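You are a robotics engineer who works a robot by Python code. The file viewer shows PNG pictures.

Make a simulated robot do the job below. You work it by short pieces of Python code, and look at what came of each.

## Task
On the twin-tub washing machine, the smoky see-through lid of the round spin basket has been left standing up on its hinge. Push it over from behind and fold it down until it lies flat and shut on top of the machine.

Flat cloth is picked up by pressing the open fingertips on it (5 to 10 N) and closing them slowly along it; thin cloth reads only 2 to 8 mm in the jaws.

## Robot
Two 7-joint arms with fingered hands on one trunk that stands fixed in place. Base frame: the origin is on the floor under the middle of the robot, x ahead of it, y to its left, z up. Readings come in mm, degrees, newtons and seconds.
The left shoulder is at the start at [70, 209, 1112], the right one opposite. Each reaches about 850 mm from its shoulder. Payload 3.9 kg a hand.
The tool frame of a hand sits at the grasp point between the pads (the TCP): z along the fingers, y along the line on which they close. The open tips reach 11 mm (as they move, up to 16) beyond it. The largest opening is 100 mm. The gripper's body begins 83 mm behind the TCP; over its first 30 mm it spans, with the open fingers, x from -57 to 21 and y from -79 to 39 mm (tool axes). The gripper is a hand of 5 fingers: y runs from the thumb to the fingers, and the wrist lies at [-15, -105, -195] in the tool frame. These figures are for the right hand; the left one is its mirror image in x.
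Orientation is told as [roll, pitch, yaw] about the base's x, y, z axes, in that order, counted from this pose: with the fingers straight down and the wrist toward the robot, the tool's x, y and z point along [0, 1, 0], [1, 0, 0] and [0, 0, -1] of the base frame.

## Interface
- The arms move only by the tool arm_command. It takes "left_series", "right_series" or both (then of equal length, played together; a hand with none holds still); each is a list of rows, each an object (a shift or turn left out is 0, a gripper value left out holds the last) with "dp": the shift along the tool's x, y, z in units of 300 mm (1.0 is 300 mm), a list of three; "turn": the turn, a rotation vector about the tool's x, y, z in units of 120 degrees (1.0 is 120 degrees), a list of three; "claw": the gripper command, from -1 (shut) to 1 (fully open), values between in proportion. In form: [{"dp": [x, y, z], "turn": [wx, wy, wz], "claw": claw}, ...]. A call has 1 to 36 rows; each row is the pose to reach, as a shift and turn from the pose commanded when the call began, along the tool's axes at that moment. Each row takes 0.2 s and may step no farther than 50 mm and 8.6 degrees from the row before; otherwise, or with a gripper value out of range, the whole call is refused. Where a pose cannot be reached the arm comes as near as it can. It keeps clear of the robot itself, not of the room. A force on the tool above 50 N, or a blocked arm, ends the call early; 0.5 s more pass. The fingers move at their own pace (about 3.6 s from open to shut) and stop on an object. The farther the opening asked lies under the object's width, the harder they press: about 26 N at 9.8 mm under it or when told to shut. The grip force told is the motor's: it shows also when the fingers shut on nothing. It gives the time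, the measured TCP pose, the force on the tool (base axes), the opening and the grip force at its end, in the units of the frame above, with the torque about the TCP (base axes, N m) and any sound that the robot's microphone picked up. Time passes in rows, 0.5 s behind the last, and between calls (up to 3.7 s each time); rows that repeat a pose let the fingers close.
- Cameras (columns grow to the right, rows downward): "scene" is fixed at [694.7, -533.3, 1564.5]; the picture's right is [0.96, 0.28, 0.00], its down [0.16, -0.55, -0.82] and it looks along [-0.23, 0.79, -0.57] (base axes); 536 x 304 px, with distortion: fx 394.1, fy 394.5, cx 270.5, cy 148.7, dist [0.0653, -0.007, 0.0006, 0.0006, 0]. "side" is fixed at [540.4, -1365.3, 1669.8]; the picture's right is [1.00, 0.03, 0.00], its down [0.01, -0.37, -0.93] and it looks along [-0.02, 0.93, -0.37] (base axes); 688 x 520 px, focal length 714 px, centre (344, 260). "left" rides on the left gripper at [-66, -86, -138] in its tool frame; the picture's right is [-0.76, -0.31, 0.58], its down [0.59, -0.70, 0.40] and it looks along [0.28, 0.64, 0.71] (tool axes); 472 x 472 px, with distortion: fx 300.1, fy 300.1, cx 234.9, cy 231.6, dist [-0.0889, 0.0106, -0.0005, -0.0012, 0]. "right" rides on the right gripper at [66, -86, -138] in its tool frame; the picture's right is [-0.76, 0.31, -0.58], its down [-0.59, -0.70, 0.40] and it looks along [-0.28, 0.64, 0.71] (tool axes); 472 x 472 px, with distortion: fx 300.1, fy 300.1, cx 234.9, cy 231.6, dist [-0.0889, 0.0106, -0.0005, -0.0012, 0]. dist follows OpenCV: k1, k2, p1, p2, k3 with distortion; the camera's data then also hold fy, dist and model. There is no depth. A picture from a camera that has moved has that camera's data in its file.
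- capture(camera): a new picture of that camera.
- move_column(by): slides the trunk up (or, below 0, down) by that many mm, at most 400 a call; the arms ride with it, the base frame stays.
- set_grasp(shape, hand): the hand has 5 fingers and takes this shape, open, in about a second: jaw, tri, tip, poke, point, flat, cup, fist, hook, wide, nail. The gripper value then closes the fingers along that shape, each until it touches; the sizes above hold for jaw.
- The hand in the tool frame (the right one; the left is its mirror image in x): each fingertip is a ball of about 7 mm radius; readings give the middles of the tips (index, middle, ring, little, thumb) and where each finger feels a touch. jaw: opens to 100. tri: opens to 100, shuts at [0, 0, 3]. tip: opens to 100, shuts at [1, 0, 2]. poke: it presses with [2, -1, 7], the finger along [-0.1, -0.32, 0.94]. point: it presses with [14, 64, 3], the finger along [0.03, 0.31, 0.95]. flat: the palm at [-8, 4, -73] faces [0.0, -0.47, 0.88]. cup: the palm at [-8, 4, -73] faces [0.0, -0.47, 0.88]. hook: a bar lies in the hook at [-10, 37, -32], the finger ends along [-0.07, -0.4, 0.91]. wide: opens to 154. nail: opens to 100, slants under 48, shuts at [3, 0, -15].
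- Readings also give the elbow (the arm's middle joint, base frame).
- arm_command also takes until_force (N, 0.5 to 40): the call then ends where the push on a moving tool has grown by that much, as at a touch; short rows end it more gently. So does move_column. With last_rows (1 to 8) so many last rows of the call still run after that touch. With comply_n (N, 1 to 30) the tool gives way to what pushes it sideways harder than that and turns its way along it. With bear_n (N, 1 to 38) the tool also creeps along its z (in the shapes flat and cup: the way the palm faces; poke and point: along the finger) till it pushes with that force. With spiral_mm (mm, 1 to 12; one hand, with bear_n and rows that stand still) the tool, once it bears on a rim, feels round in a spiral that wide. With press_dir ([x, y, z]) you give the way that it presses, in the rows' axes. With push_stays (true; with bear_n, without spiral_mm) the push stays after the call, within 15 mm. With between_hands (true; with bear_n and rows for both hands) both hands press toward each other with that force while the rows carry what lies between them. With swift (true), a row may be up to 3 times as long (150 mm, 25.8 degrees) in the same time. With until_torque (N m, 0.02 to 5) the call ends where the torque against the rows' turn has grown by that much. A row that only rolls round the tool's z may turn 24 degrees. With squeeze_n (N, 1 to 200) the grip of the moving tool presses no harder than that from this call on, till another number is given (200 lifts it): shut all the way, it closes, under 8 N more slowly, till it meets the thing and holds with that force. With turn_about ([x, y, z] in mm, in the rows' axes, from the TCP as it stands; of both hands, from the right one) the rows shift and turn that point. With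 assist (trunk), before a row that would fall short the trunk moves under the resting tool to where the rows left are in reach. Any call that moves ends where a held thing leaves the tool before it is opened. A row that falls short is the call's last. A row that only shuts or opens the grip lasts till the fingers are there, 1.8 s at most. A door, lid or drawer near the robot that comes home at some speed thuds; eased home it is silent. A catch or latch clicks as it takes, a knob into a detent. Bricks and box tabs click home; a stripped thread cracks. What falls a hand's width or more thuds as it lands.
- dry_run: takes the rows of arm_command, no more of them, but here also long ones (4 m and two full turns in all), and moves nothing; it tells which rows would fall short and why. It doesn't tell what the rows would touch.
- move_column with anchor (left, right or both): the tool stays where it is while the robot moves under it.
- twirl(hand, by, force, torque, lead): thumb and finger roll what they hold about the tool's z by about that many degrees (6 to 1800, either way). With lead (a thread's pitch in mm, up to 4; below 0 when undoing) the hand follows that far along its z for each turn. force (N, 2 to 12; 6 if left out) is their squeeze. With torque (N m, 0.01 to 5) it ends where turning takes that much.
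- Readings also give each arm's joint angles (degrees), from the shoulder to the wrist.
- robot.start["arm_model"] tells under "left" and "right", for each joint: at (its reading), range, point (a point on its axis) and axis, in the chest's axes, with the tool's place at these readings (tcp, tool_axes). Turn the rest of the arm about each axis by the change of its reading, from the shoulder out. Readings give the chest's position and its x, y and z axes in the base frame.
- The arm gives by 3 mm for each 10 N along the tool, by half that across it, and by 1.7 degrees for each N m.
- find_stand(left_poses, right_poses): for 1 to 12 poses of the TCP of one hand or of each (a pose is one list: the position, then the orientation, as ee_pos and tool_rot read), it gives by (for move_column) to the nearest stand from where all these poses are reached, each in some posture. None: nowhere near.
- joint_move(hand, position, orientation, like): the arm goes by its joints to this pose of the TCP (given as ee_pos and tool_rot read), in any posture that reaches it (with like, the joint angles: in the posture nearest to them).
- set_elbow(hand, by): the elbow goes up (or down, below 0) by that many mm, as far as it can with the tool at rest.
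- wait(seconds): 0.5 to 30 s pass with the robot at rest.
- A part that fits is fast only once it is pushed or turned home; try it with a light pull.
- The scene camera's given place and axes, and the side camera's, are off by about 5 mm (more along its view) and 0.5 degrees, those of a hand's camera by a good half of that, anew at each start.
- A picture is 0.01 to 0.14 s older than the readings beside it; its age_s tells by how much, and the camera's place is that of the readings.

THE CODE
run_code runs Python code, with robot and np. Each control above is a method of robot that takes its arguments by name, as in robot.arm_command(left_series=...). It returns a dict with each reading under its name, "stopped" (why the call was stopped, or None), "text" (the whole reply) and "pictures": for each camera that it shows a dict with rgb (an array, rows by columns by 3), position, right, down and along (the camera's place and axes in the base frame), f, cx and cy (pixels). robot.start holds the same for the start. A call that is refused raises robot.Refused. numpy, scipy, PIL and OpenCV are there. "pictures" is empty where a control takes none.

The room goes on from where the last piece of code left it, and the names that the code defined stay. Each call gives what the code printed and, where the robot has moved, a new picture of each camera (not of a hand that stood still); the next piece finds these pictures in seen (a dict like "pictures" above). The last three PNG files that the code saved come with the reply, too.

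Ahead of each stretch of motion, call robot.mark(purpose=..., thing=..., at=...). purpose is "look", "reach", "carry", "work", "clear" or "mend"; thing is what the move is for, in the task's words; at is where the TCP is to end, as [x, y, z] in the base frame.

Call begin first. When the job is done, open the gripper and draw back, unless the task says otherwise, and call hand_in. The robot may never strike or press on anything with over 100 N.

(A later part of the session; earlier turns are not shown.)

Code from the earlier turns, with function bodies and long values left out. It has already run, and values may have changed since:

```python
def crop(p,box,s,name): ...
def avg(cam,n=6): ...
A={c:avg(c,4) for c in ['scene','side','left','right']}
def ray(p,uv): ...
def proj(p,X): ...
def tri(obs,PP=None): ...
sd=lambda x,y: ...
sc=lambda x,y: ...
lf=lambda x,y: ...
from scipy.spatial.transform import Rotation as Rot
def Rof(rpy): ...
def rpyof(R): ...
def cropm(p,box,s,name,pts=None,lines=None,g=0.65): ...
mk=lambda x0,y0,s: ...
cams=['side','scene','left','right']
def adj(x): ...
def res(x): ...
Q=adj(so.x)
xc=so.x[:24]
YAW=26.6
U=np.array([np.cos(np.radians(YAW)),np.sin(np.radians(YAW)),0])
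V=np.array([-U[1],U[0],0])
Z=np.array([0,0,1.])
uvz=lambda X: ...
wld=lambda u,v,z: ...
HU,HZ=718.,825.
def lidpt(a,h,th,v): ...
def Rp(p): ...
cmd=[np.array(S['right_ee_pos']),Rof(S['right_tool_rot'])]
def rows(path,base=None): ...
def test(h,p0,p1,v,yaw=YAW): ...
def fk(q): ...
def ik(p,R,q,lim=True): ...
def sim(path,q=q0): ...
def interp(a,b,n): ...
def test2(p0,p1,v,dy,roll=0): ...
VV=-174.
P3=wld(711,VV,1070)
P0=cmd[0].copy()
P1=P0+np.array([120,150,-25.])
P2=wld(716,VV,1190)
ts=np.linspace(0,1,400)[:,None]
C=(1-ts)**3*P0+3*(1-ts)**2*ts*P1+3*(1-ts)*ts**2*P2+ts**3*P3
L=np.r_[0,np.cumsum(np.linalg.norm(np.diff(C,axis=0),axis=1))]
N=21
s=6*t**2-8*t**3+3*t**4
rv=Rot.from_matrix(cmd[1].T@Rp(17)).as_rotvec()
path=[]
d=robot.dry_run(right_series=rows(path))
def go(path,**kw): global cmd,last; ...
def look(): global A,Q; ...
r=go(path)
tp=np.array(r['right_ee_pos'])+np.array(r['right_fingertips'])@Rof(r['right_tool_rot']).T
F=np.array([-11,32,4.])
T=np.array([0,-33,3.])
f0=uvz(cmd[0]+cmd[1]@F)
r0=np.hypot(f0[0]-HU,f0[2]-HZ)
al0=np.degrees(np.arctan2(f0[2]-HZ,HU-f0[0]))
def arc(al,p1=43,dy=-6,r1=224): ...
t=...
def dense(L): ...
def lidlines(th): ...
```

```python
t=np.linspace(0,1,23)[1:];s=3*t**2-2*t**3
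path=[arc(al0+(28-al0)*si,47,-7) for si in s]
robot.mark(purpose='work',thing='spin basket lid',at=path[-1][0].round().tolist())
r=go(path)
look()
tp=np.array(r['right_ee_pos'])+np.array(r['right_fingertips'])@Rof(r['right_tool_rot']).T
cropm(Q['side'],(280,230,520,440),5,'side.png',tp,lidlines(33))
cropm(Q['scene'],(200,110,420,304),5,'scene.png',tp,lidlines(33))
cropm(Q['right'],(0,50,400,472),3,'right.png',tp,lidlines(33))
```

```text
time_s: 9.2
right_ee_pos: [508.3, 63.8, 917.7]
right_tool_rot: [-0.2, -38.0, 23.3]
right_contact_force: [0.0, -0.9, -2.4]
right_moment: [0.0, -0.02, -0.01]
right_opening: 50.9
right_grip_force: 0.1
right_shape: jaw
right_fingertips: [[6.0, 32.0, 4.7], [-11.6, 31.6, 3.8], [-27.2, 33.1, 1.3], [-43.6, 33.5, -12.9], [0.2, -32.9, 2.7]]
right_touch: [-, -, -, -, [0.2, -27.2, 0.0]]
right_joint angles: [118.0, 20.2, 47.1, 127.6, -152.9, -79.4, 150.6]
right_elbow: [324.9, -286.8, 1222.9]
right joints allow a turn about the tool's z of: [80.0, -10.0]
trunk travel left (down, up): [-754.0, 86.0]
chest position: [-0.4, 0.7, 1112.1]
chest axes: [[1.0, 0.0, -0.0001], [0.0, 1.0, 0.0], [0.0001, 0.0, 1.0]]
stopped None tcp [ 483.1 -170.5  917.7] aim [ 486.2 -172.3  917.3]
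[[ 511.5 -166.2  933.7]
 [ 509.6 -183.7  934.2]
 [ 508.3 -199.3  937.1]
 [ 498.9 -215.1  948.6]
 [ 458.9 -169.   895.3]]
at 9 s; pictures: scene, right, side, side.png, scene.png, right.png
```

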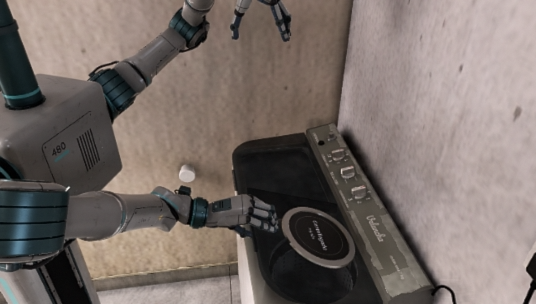

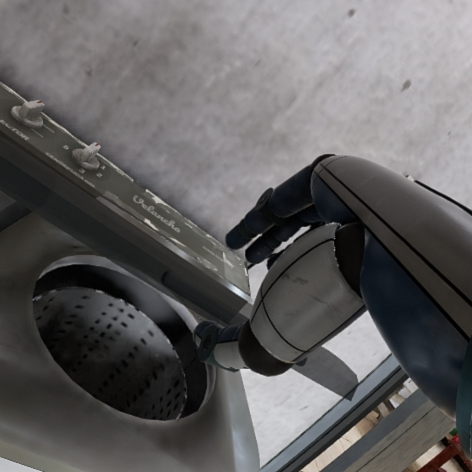

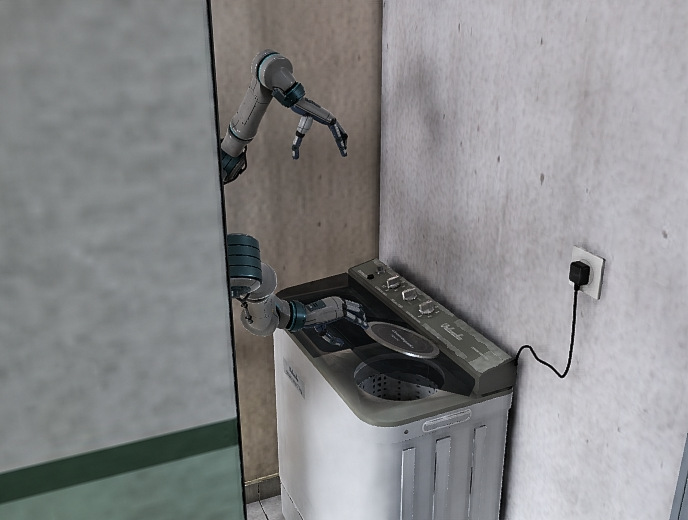

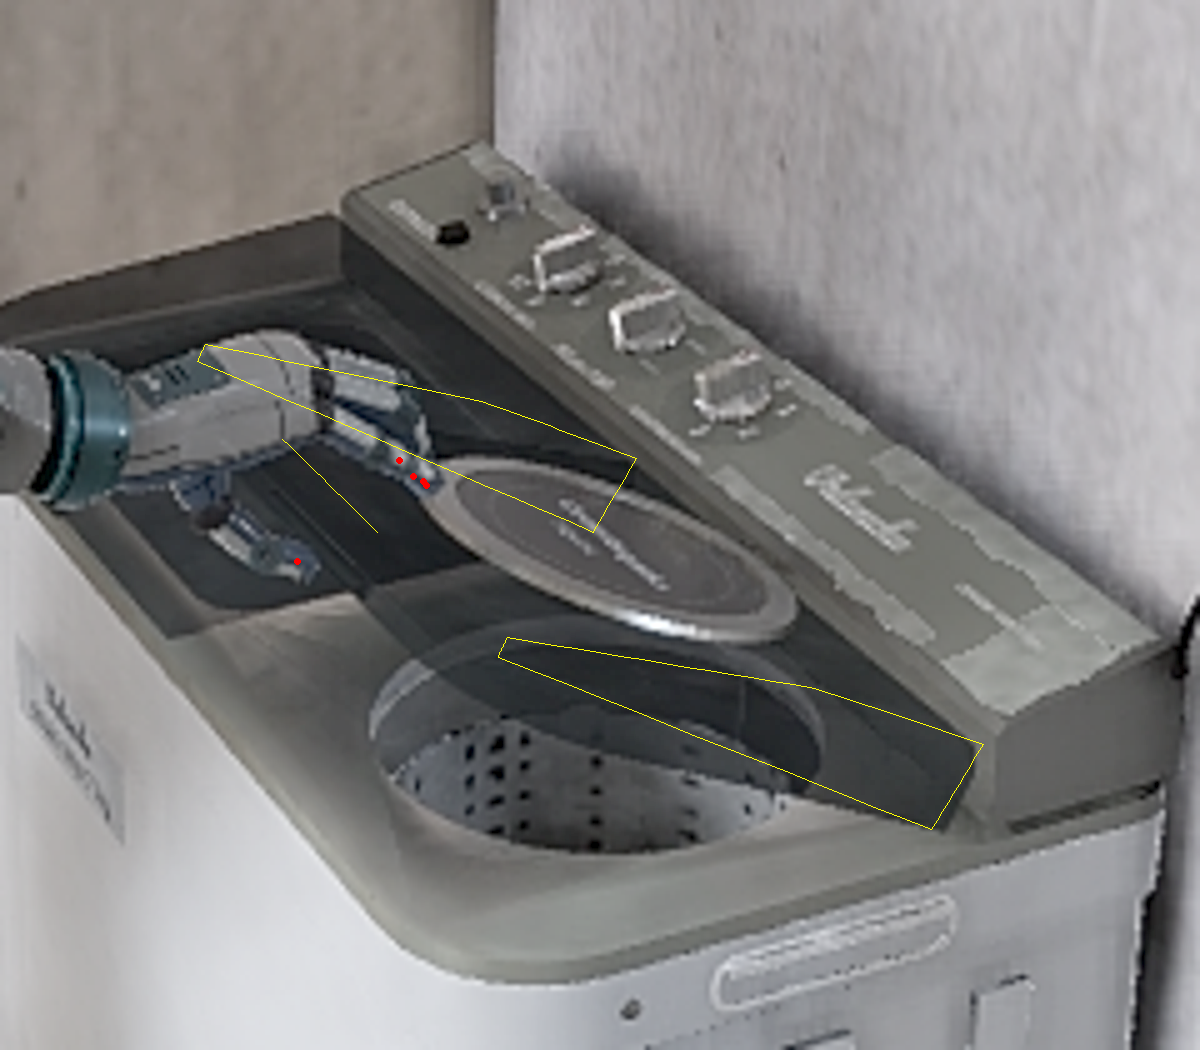

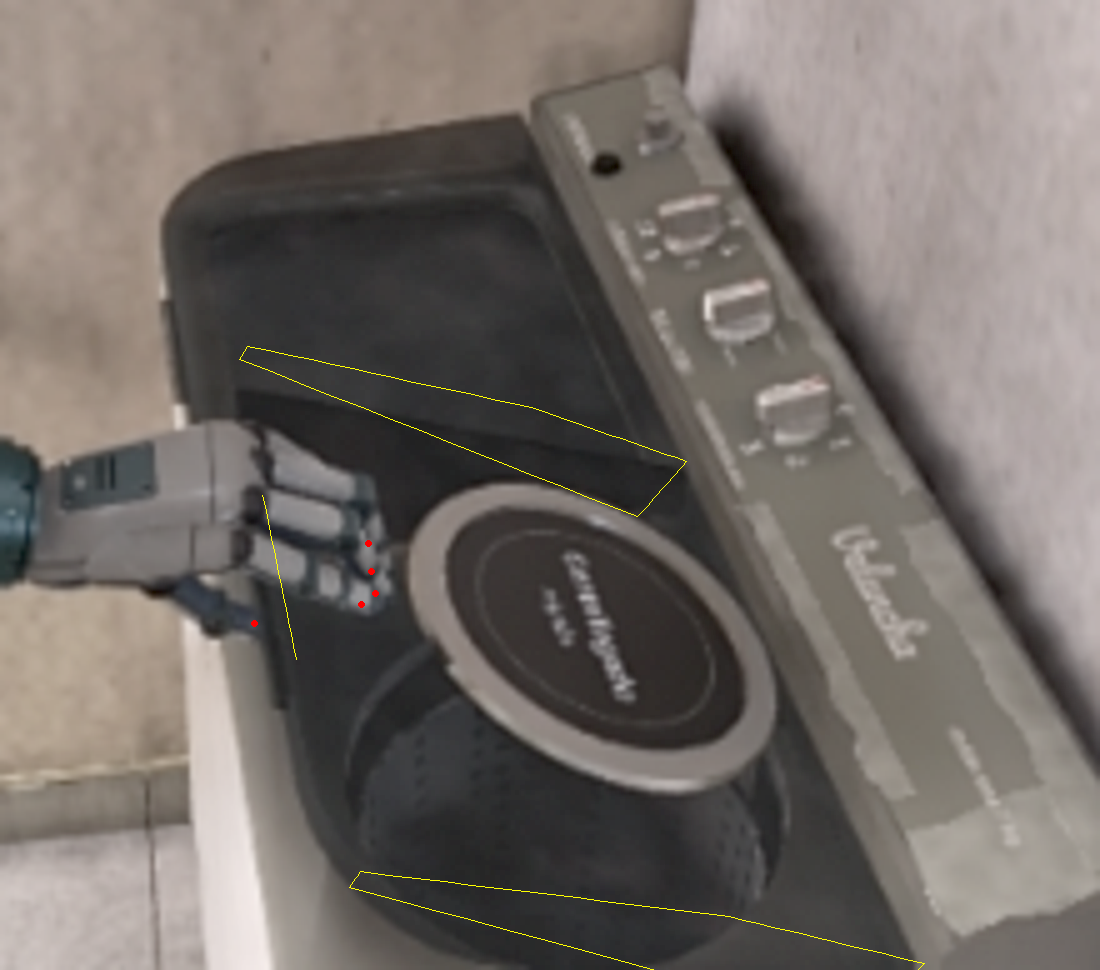

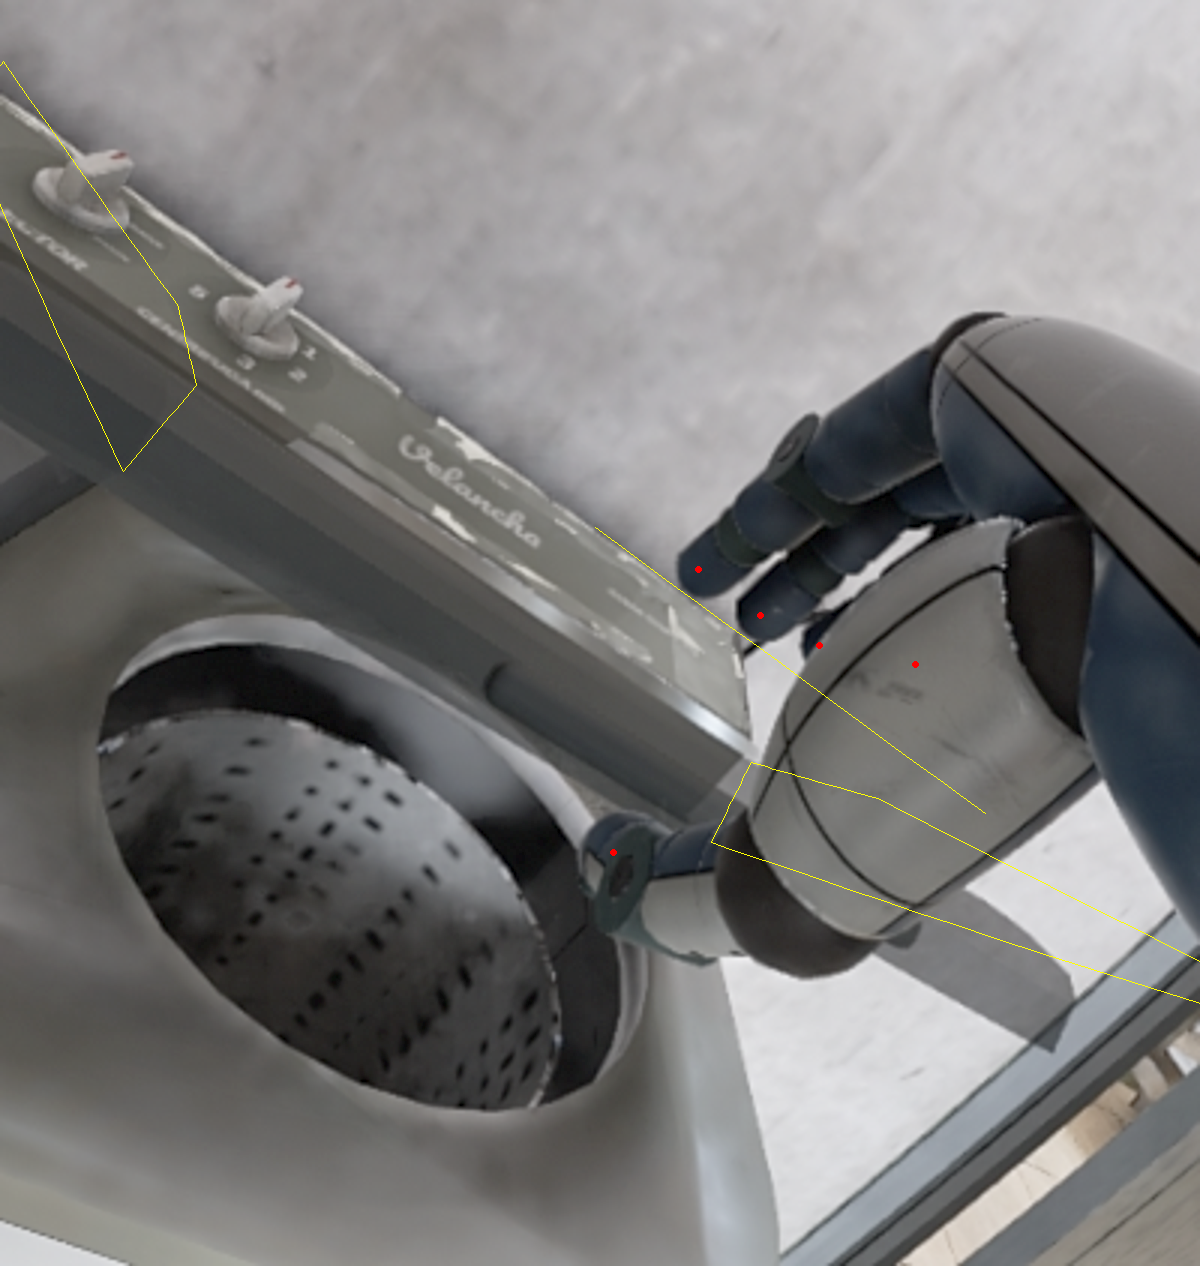

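```python
s5=mk(280,230,5);c5=mk(200,110,5);r3=mk(0,50,3)
def onv(p,uv,v):
    o,d=ray(p,uv);return uvz(o+d*(v-o@V)/(d@V))
def onz(p,uv,z):
    o,d=ray(p,uv);return uvz(o+d*(z-o[2])/d[2])
print('lip L',onv(Q['right'],r3(497,683),-132), onv(Q['right'],r3(488,690),-132),onv(Q['right'],r3(503,662),-132))
t_=tri({'side':s5(345,596),'scene':c5(280,706),'right':r3(905,940)},Q);print('lip R',uvz(t_[0]),t_[1])
print('TL',onv(Q['scene'],c5(238,391),-26))
lines=[dense(np.array([wld(u,-300,z),wld(u,300,z)])) for u,z in[(455,778),(445,778)]]
cropm(Q['left'],(340,300,472,472),7,'left.png',None,lines)
cropm(Q['right'],(0,330,280,472),4,'right.png',None,lines)
cropm(Q['side'],(262,290,402,440),8,'side.png',None,lines)
print(uvz(Q['right']['position']),uvz(Q['left']['position']),uvz(Q['scene']['position']),uvz(Q['side']['position']))
```

```text
lip L [ 454.1 -132.   913.1] [ 455.5 -132.   910.7] [ 459.3 -132.   914.1]
lip R [ 458.2 -229.1  909.4] {'side': array([ 1.7, -0.5]), 'scene': array([-1.7,  0. ]), 'right': array([-1.8,  0.6])}
TL [470.7 -26.  910.6]
[331.6 -97.9 971.6] [ 418.7   30.4 1405. ] [ 384.5 -789.6 1565.3] [ -129.5 -1461.2  1670.2]
at 9 s; pictures: left.png, right.png, side.png
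```

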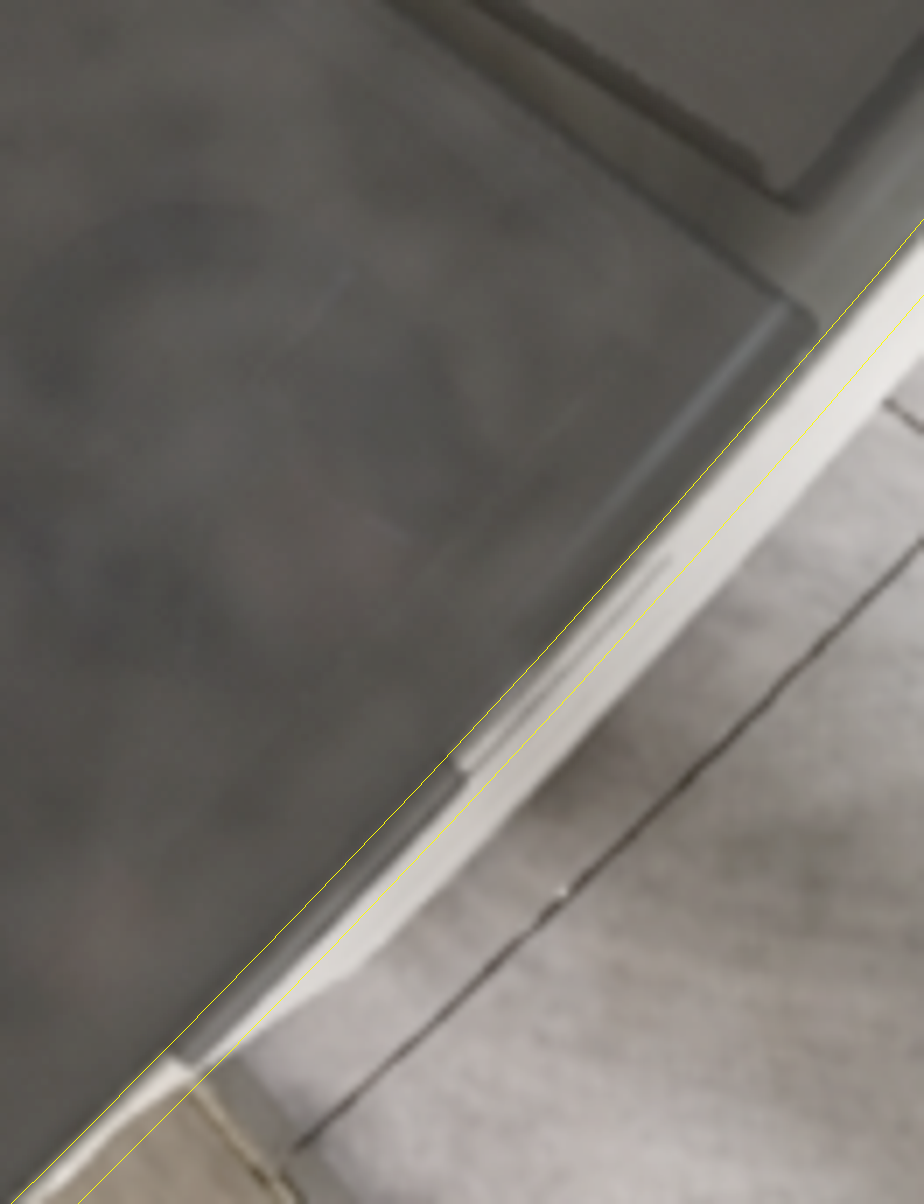

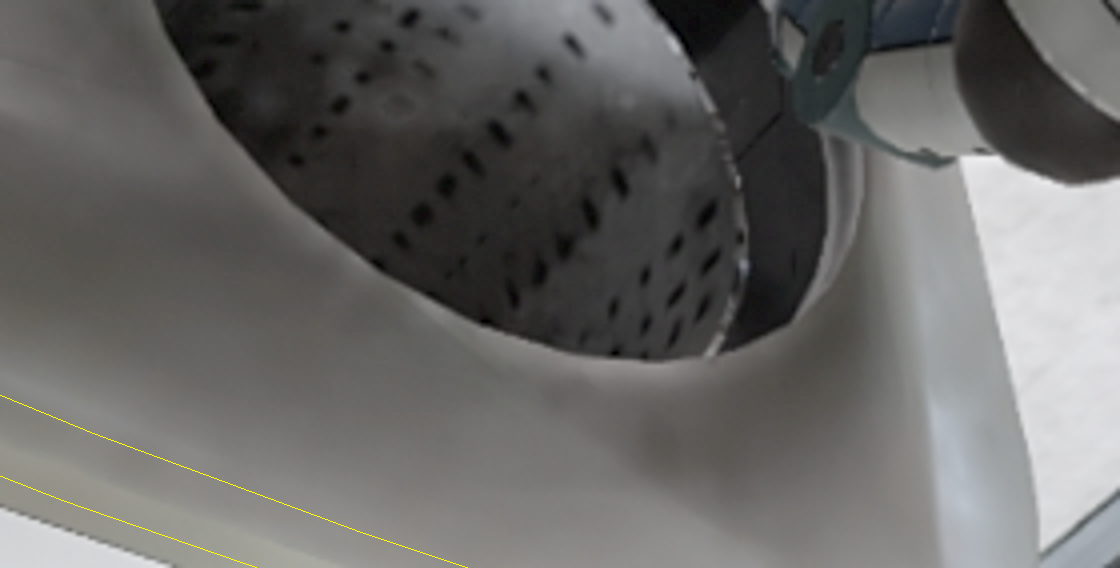

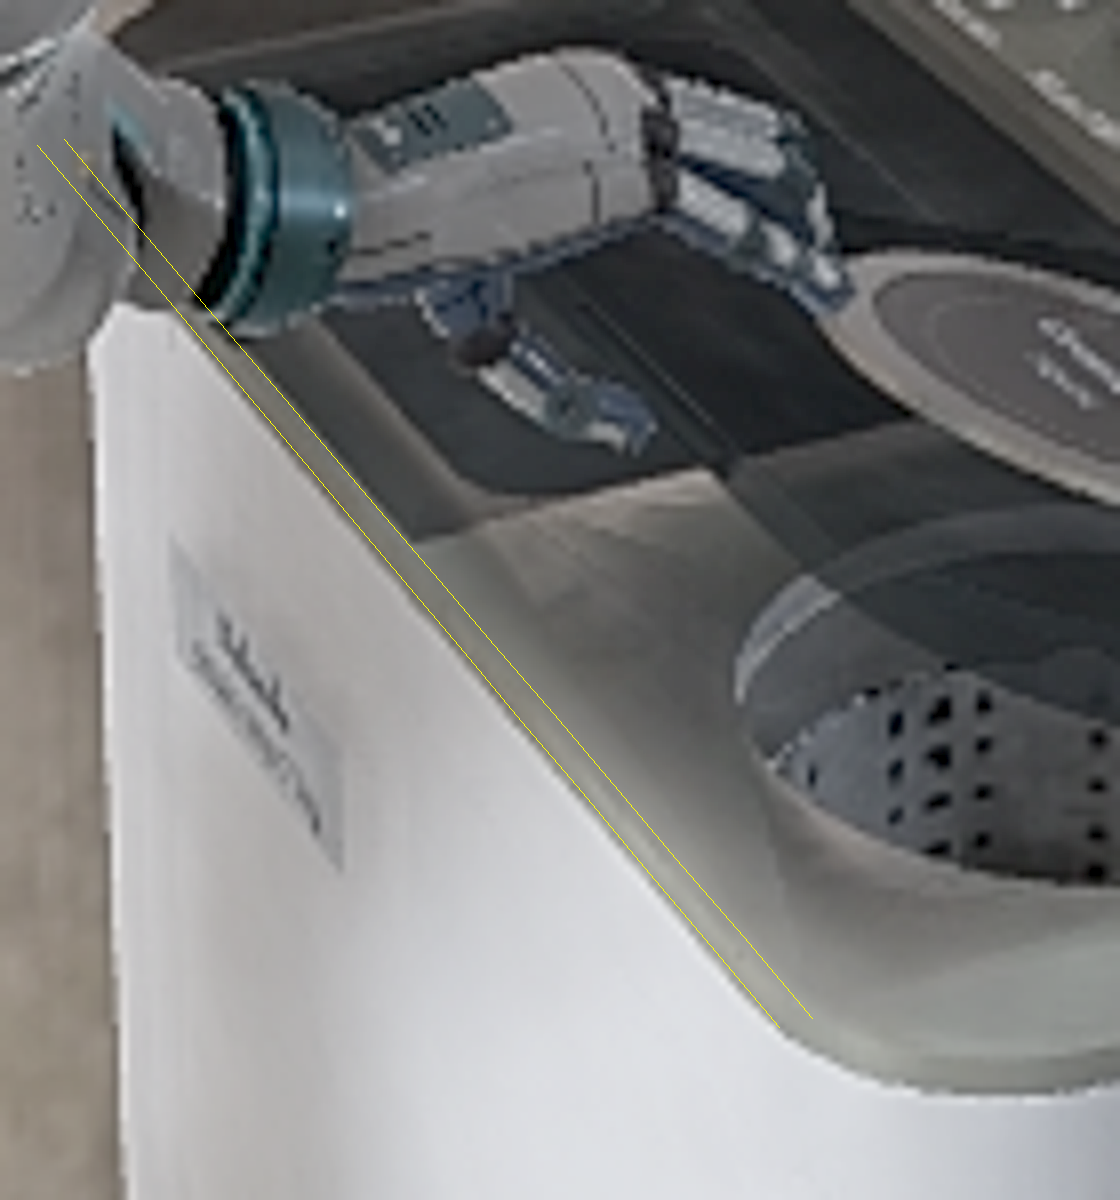

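```python
pm=np.array(last['right_ee_pos']);Rm=Rof(last['right_tool_rot'])
tm=uvz(pm+Rm@T);tc=uvz(cmd[0]+cmd[1]@T);off=tm-tc;print(tm,tc,off)
ra=np.hypot(tm[0]-HU,tm[2]-HZ);aa=np.arctan2(tm[2]-HZ,HU-tm[0])
e=(452.,794.);rb=np.hypot(e[0]-HU,e[1]-HZ);ab=np.arctan2(e[1]-HZ,HU-e[0])
rp0=rpyof(cmd[1]);rp1=np.array([0,-46,YAW-7])
t=np.linspace(0,1,13)[1:];s=6*t**2-8*t**3+3*t**4
path=[]
for si in s:
    R=Rof(rp0+(rp1-rp0)*si);a=aa+(ab-aa)*si;rad=ra+(rb-ra)*si
    th=np.array([HU-rad*np.cos(a),tm[1],HZ+rad*np.sin(a)])-off
    path.append((wld(*th)-R@T,R,50))
ext=path+[(path[-1][0]-18*U-22*Z,path[-1][1],50),(path[-1][0]-60*U+120*Z,Rof([0,-30,18]),50)]
d=robot.dry_run(right_series=rows(ext));print(d['text'],ra,rb)
if d['text'].startswith('every'):
    robot.mark(purpose='work',thing='spin basket lid',at=path[-1][0].round().tolist())
    r=go(path)
    look()
    tp=np.array(r['right_ee_pos'])+np.array(r['right_fingertips'])@Rof(r['right_tool_rot']).T
    cropm(Q['side'],(280,320,420,440),8,'side.png',tp)
    cropm(Q['right'],(50,200,330,440),4,'right.png',tp)
```

```text
[ 458.9 -169.2  895. ] [ 462.1 -170.9  894.5] [-3.2  1.7  0.5]
every row is in reach
right fingertips at the last pose, as now bent (base frame): [[475.0, 47.0, 951.0], [480.0, 31.0, 951.0], [484.0, 15.0, 955.0], [483.0, -2.0, 967.0], [422.0, 24.0, 920.0]] 268.3892881618043 267.8002987302292
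time_s: 11.8
right_ee_pos: [502.9, 58.0, 818.1]
right_tool_rot: [-0.1, -46.3, 19.7]
right_contact_force: [-0.2, -0.6, -0.8]
right_moment: [-0.01, -0.02, 0.0]
right_opening: 51.2
right_grip_force: 0.0
right_shape: jaw
right_fingertips: [[6.0, 32.0, 4.7], [-11.6, 31.6, 3.8], [-27.2, 33.1, 1.3], [-43.6, 33.5, -12.9], [0.2, -32.9, 2.7]]
right_touch: [-, -, -, -, [0.4, -28.8, -3.2]]
right_joint angles: [95.3, 14.3, 41.7, 117.0, -164.5, -101.9, 165.0]
right_elbow: [355.7, -262.8, 1117.0]
right joints allow a turn about the tool's z of: [50.0, -10.0]
trunk travel left (down, up): [-754.0, 86.0]
chest position: [-0.4, 0.8, 1113.1]
chest axes: [[1.0, 0.0, 0.0], [0.0, 1.0, -0.0001], [0.0, 0.0001, 1.0]]
stopped None tcp [ 475.6 -173.3  818.1] aim [ 475.8 -173.4  819.3]
[[ 501.7 -170.4  838. ]
 [ 498.6 -187.8  838.3]
 [ 496.  -203.2  841.2]
 [ 484.1 -218.2  851.3]
 [ 455.  -170.6  792.4]]
at 12 s; pictures: scene, right, side, side.png, right.png
```

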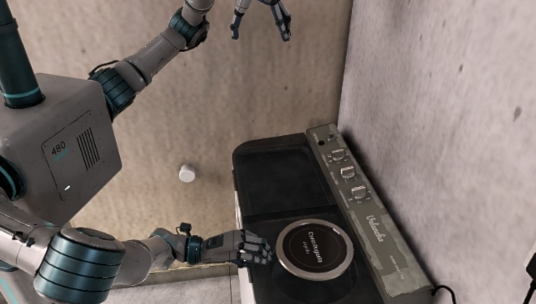

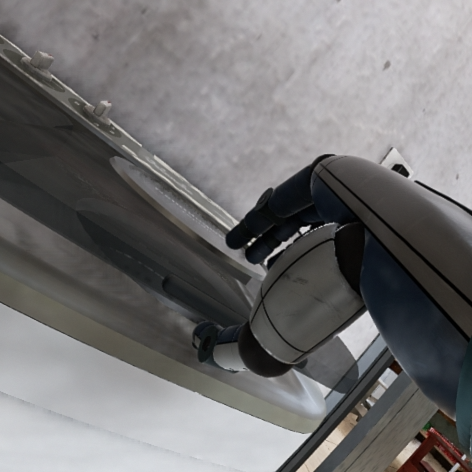

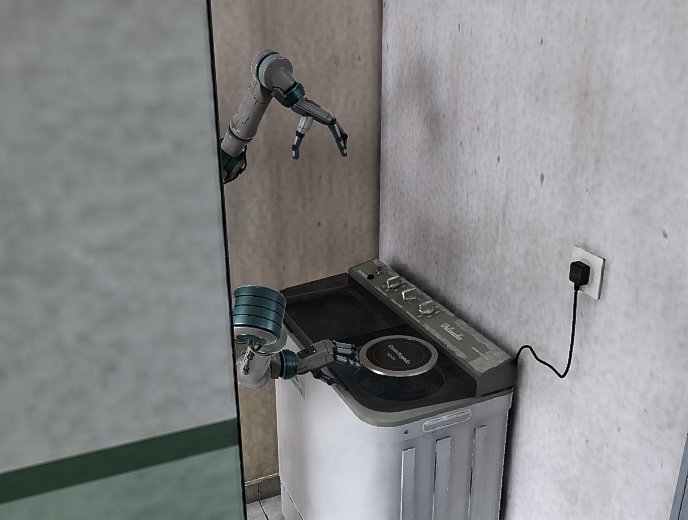

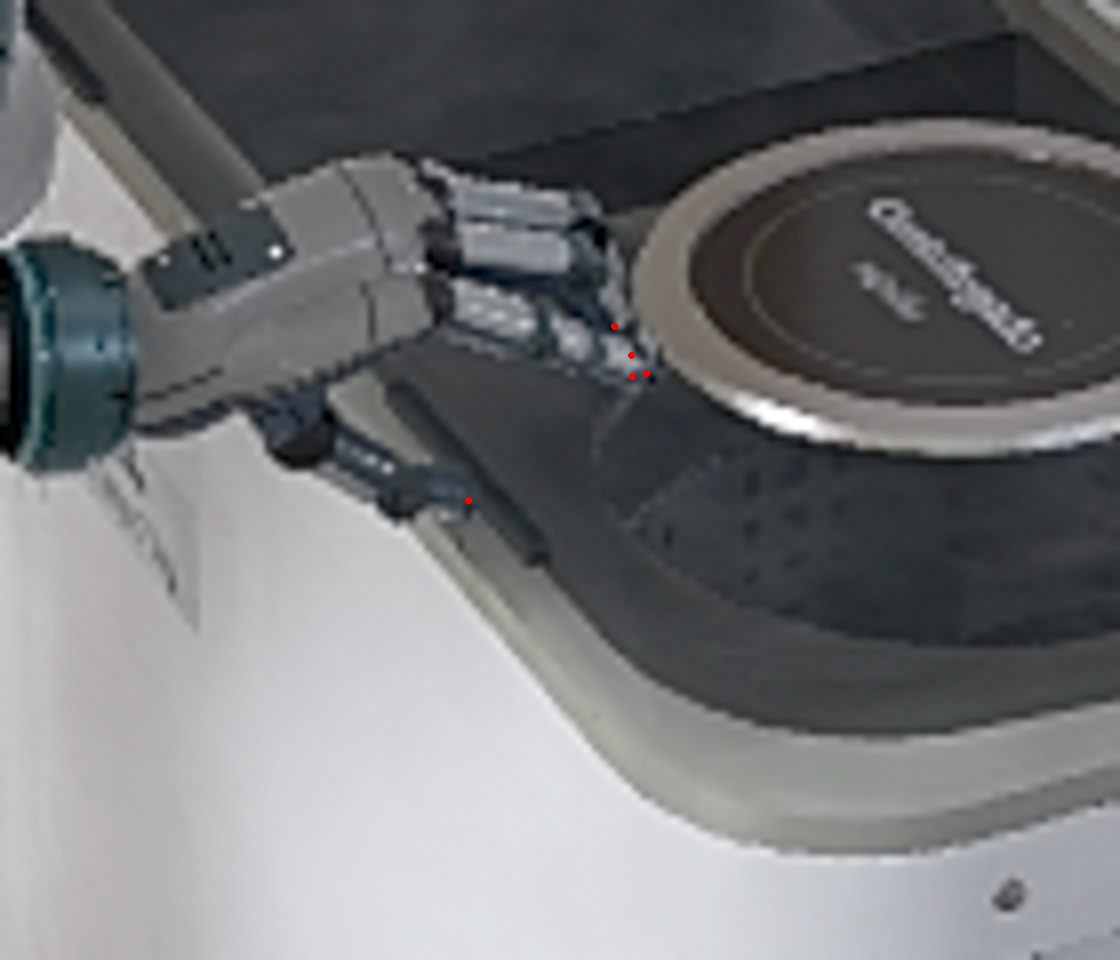

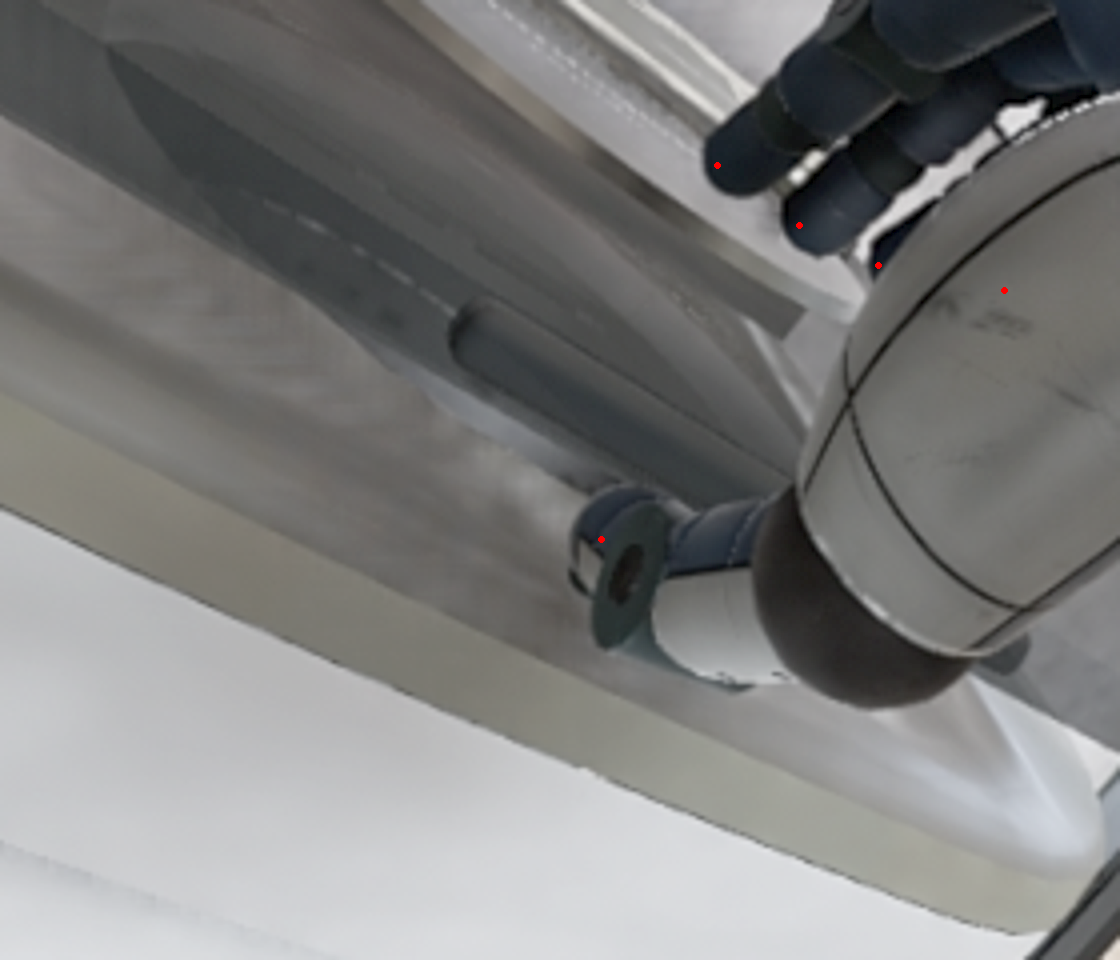

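```python
st=[(-1.5,-1),(-4,-3),(-7,-5.5),(-9.5,-8.5),(-12,-11.5),(-14,-14.5),(-16,-17),(-18.5,-19),(-21,-20),(-23,-20)]
tc=cmd[0]+cmd[1]@T
path=[]
for i,(du,dz) in enumerate(st):
    R=Rof([0,-46,YAW-7-0.1*(i+1)])
    path.append((tc+du*U+dz*Z-R@T,R,None))
d=robot.dry_run(right_series=rows(path));print(d['text'])
if d['text'].startswith('every'):
    robot.mark(purpose='work',thing='spin basket lid',at=path[-1][0].round().tolist())
    r=go(path)
    look()
    tp=np.array(r['right_ee_pos'])+np.array(r['right_fingertips'])@Rof(r['right_tool_rot']).T
    cropm(Q['side'],(280,300,520,440),5,'side.png',tp)
    cropm(Q['right'],(0,100,380,450),3,'right.png',tp)
    cropm(Q['left'],(320,200,472,400),6,'left.png')
```

```text
every row is in reach
right fingertips at the last pose, as now bent (base frame): [[503.0, 62.0, 819.0], [509.0, 46.0, 819.0], [512.0, 30.0, 822.0], [509.0, 12.0, 832.0], [462.0, 42.0, 773.0]]
time_s: 14.1
right_ee_pos: [480.5, 49.6, 799.6]
right_tool_rot: [0.1, -46.3, 18.7]
right_contact_force: [-0.4, 0.4, -1.0]
right_moment: [0.01, -0.01, 0.0]
right_opening: 50.6
right_grip_force: 0.1
right_shape: jaw
right_fingertips: [[6.0, 32.0, 4.7], [-11.6, 31.6, 3.8], [-27.2, 33.1, 1.3], [-43.6, 33.5, -12.9], [0.2, -32.9, 2.7]]
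right_joint angles: [91.9, 14.5, 40.2, 118.1, -164.1, -107.9, 167.8]
right_elbow: [356.2, -261.4, 1097.8]
right joints allow a turn about the tool's z of: [40.0, -20.0]
trunk travel left (down, up): [-754.0, 86.0]
chest position: [0.7, 0.1, 1111.3]
chest axes: [[1.0, 0.0, 0.0], [0.0, 1.0, 0.0], [0.0, 0.0, 1.0]]
heard: thud
stopped None tcp [ 451.8 -170.8  799.6] aim [ 452.8 -173.8  799.3]
[[ 477.9 -168.4  819.5]
 [ 474.6 -185.7  819.8]
 [ 471.7 -201.   822.6]
 [ 459.6 -215.9  832.7]
 [ 431.3 -167.7  773.9]]
at 14 s; pictures: scene, right, side, side.png, right.png, left.png
```

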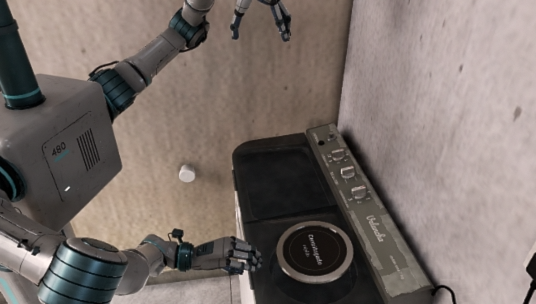

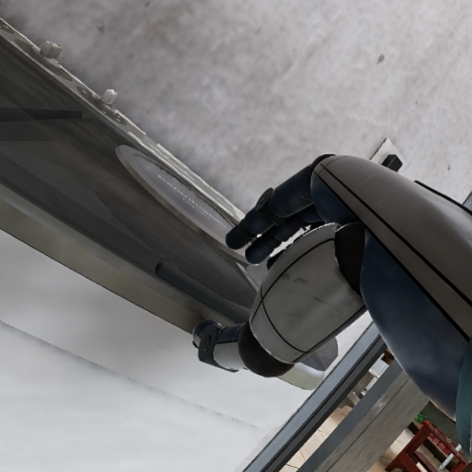

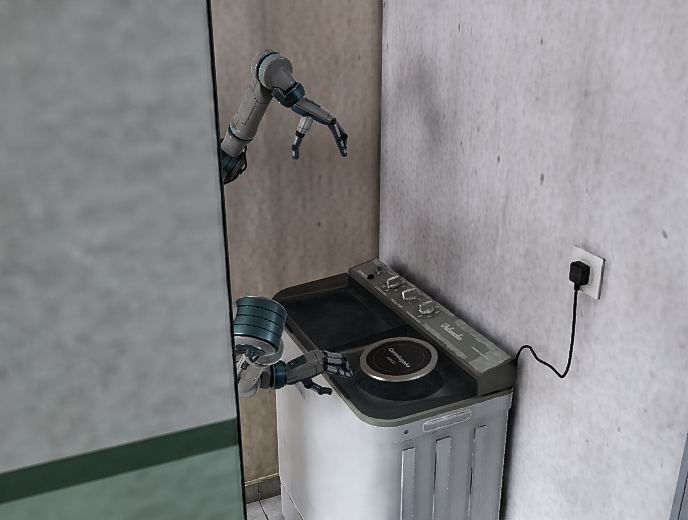

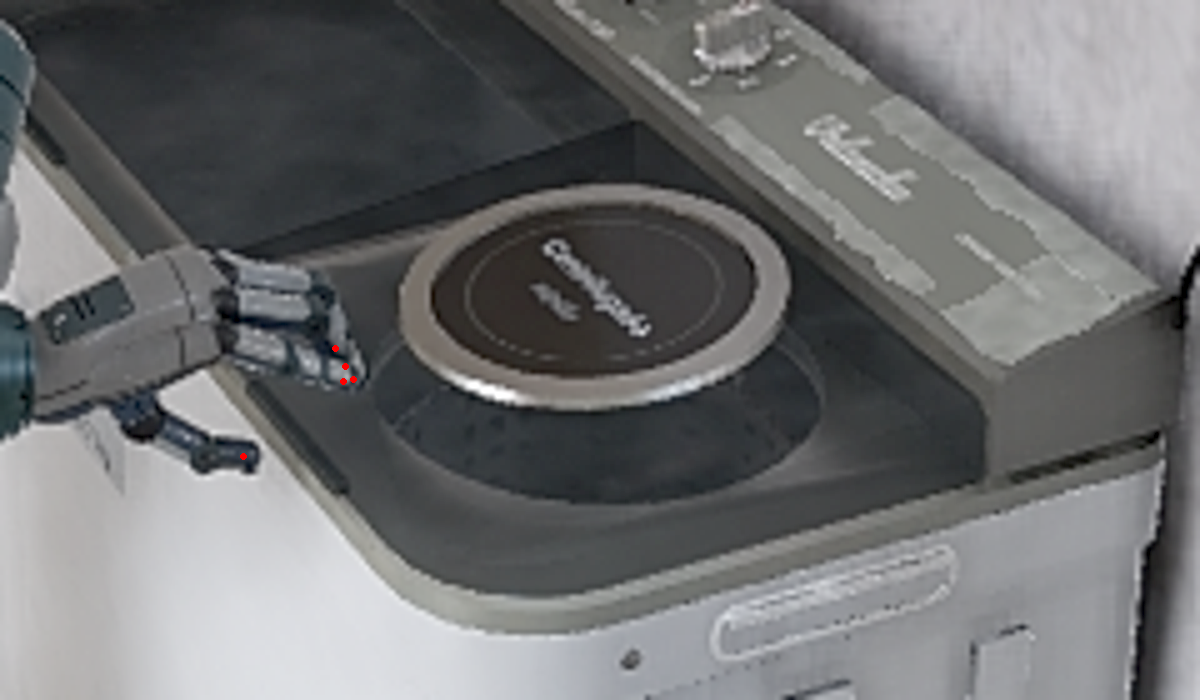

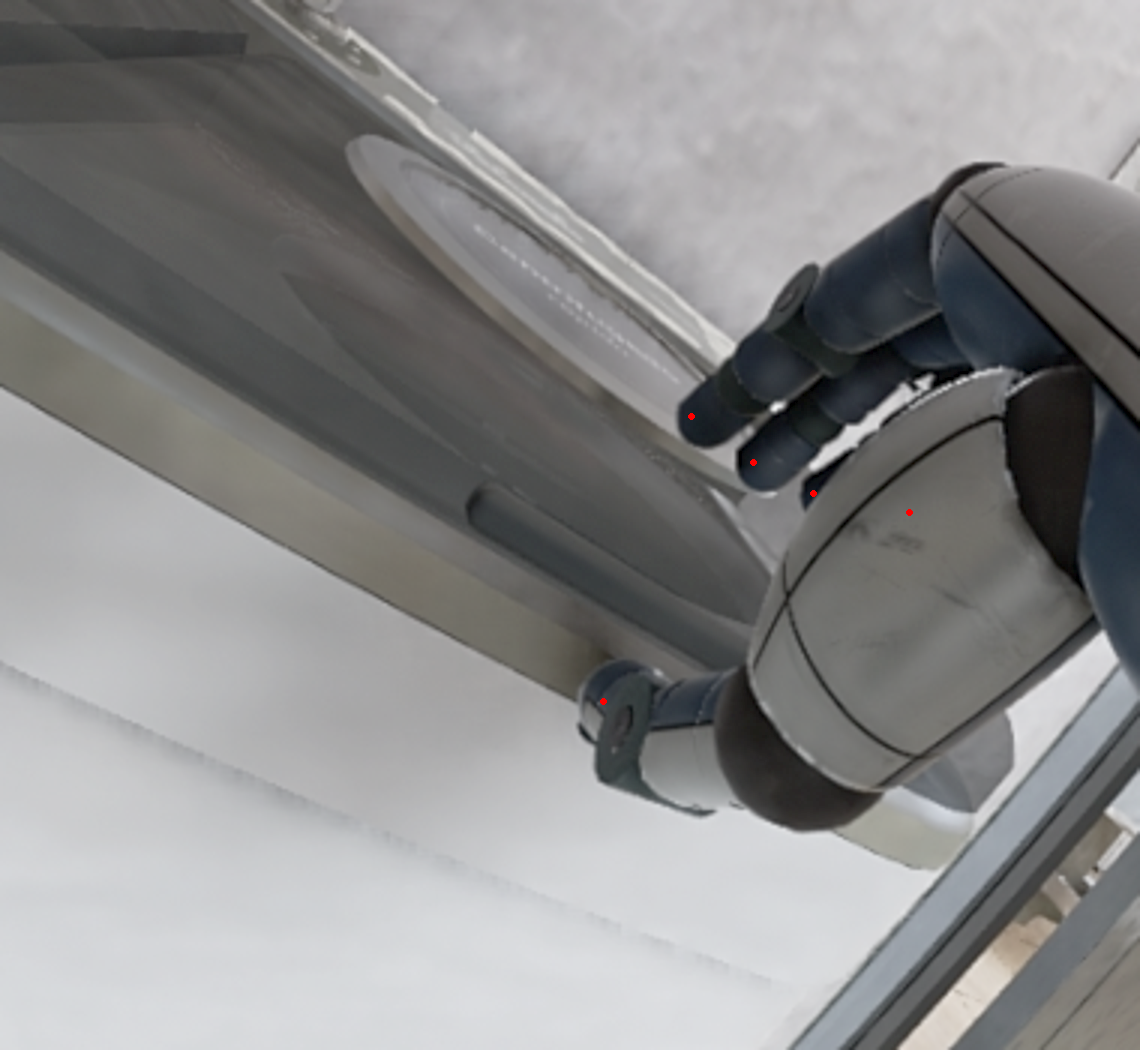

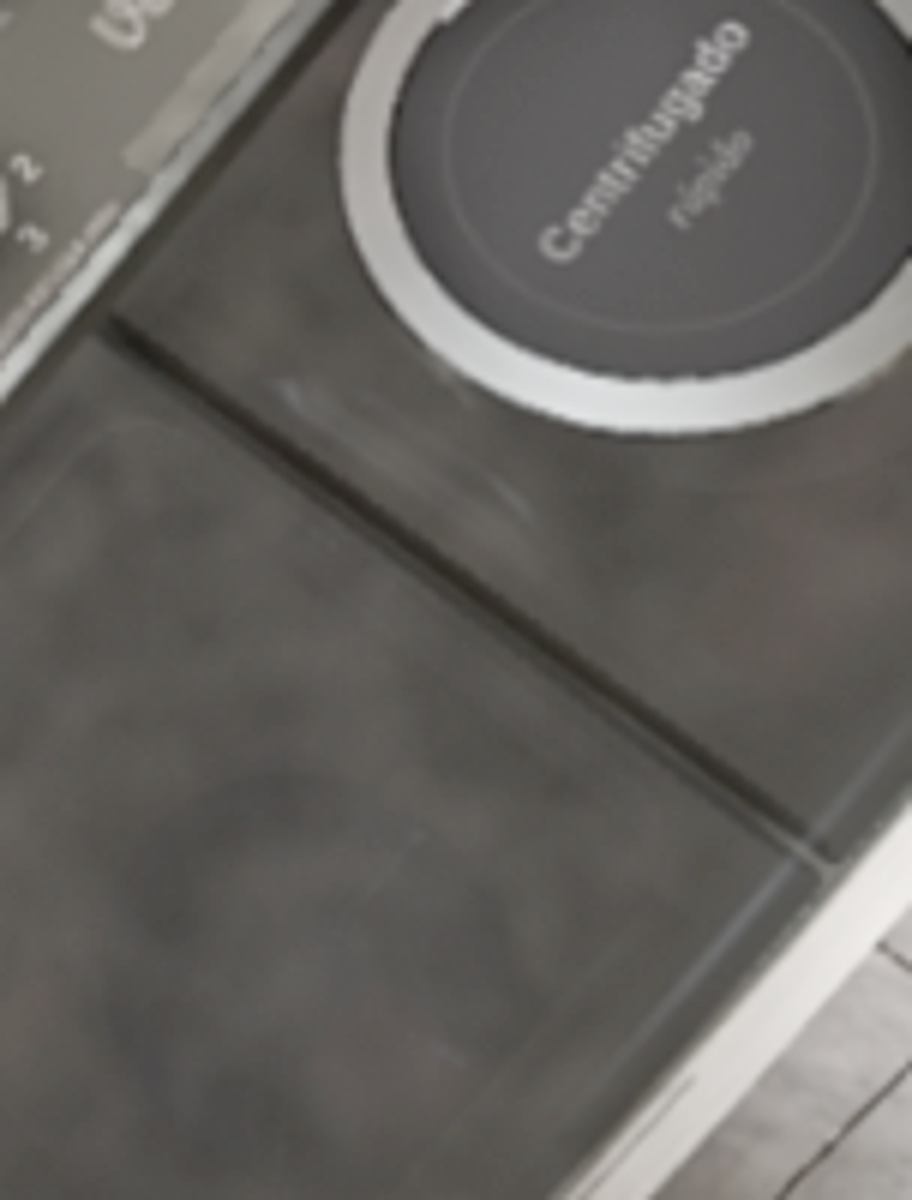

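```python
P0=cmd[0].copy();P2=wld(410,-225,980);P1=P0-12*U+80*Z
rp0=rpyof(cmd[1]);rp1=np.array([0,-22,14.])
t=np.linspace(0,1,11)[1:];s=3*t**2-2*t**3
path=[((1-a)**2*P0+2*a*(1-a)*P1+a*a*P2,Rof(rp0+(rp1-rp0)*a),100) for a in s]
d=robot.dry_run(right_series=rows(path));print(d['text'])
if d['text'].startswith('every'):
    robot.mark(purpose='clear',thing='spin basket lid',at=P2.round().tolist())
    r=go(path)
    look()
    cropm(Q['side'],(260,240,540,450),4,'side.png')
    cropm(Q['scene'],(220,110,460,304),5,'scene.png')
    cropm(Q['left'],(220,130,472,420),4,'left.png')
```

```text
every row is in reach
right fingertips at the last pose, as now bent (base frame): [[495.0, -3.0, 988.0], [499.0, -20.0, 988.0], [503.0, -35.0, 991.0], [503.0, -52.0, 1004.0], [438.0, -24.0, 964.0]]
time_s: 16.4
right_ee_pos: [464.7, -16.6, 980.8]
right_tool_rot: [0.1, -22.0, 14.4]
right_contact_force: [-0.4, -0.1, -0.6]
right_moment: [0.01, -0.01, 0.0]
right_opening: 100.0
right_grip_force: 0.1
right_shape: jaw
right_fingertips: [[6.0, 54.0, 0.1], [-10.8, 56.9, 4.7], [-28.4, 56.9, -0.3], [-43.8, 53.6, -20.7], [0.1, -58.7, 3.0]]
right_joint angles: [136.4, 38.7, 52.2, 140.7, -118.8, -70.5, 126.8]
right_elbow: [244.5, -371.2, 1273.7]
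right joints allow a turn about the tool's z of: [40.0, -130.0]
trunk travel left (down, up): [-754.0, 86.0]
chest position: [-0.5, 0.0, 1112.8]
chest axes: [[1.0, 0.0, 0.0001], [0.0, 1.0, 0.0001], [-0.0001, -0.0001, 1.0]]
stopped None tcp [ 408.1 -222.9  980.8] aim [ 410. -225.  980.]
[[ 458.3 -227.6 1000.9]
 [ 459.1 -245.   997.7]
 [ 453.6 -261.8 1002.3]
 [ 439.8 -274.6 1020. ]
 [ 356.  -211.5  956. ]]
at 16 s; pictures: scene, right, side, side.png, scene.png, left.png
```

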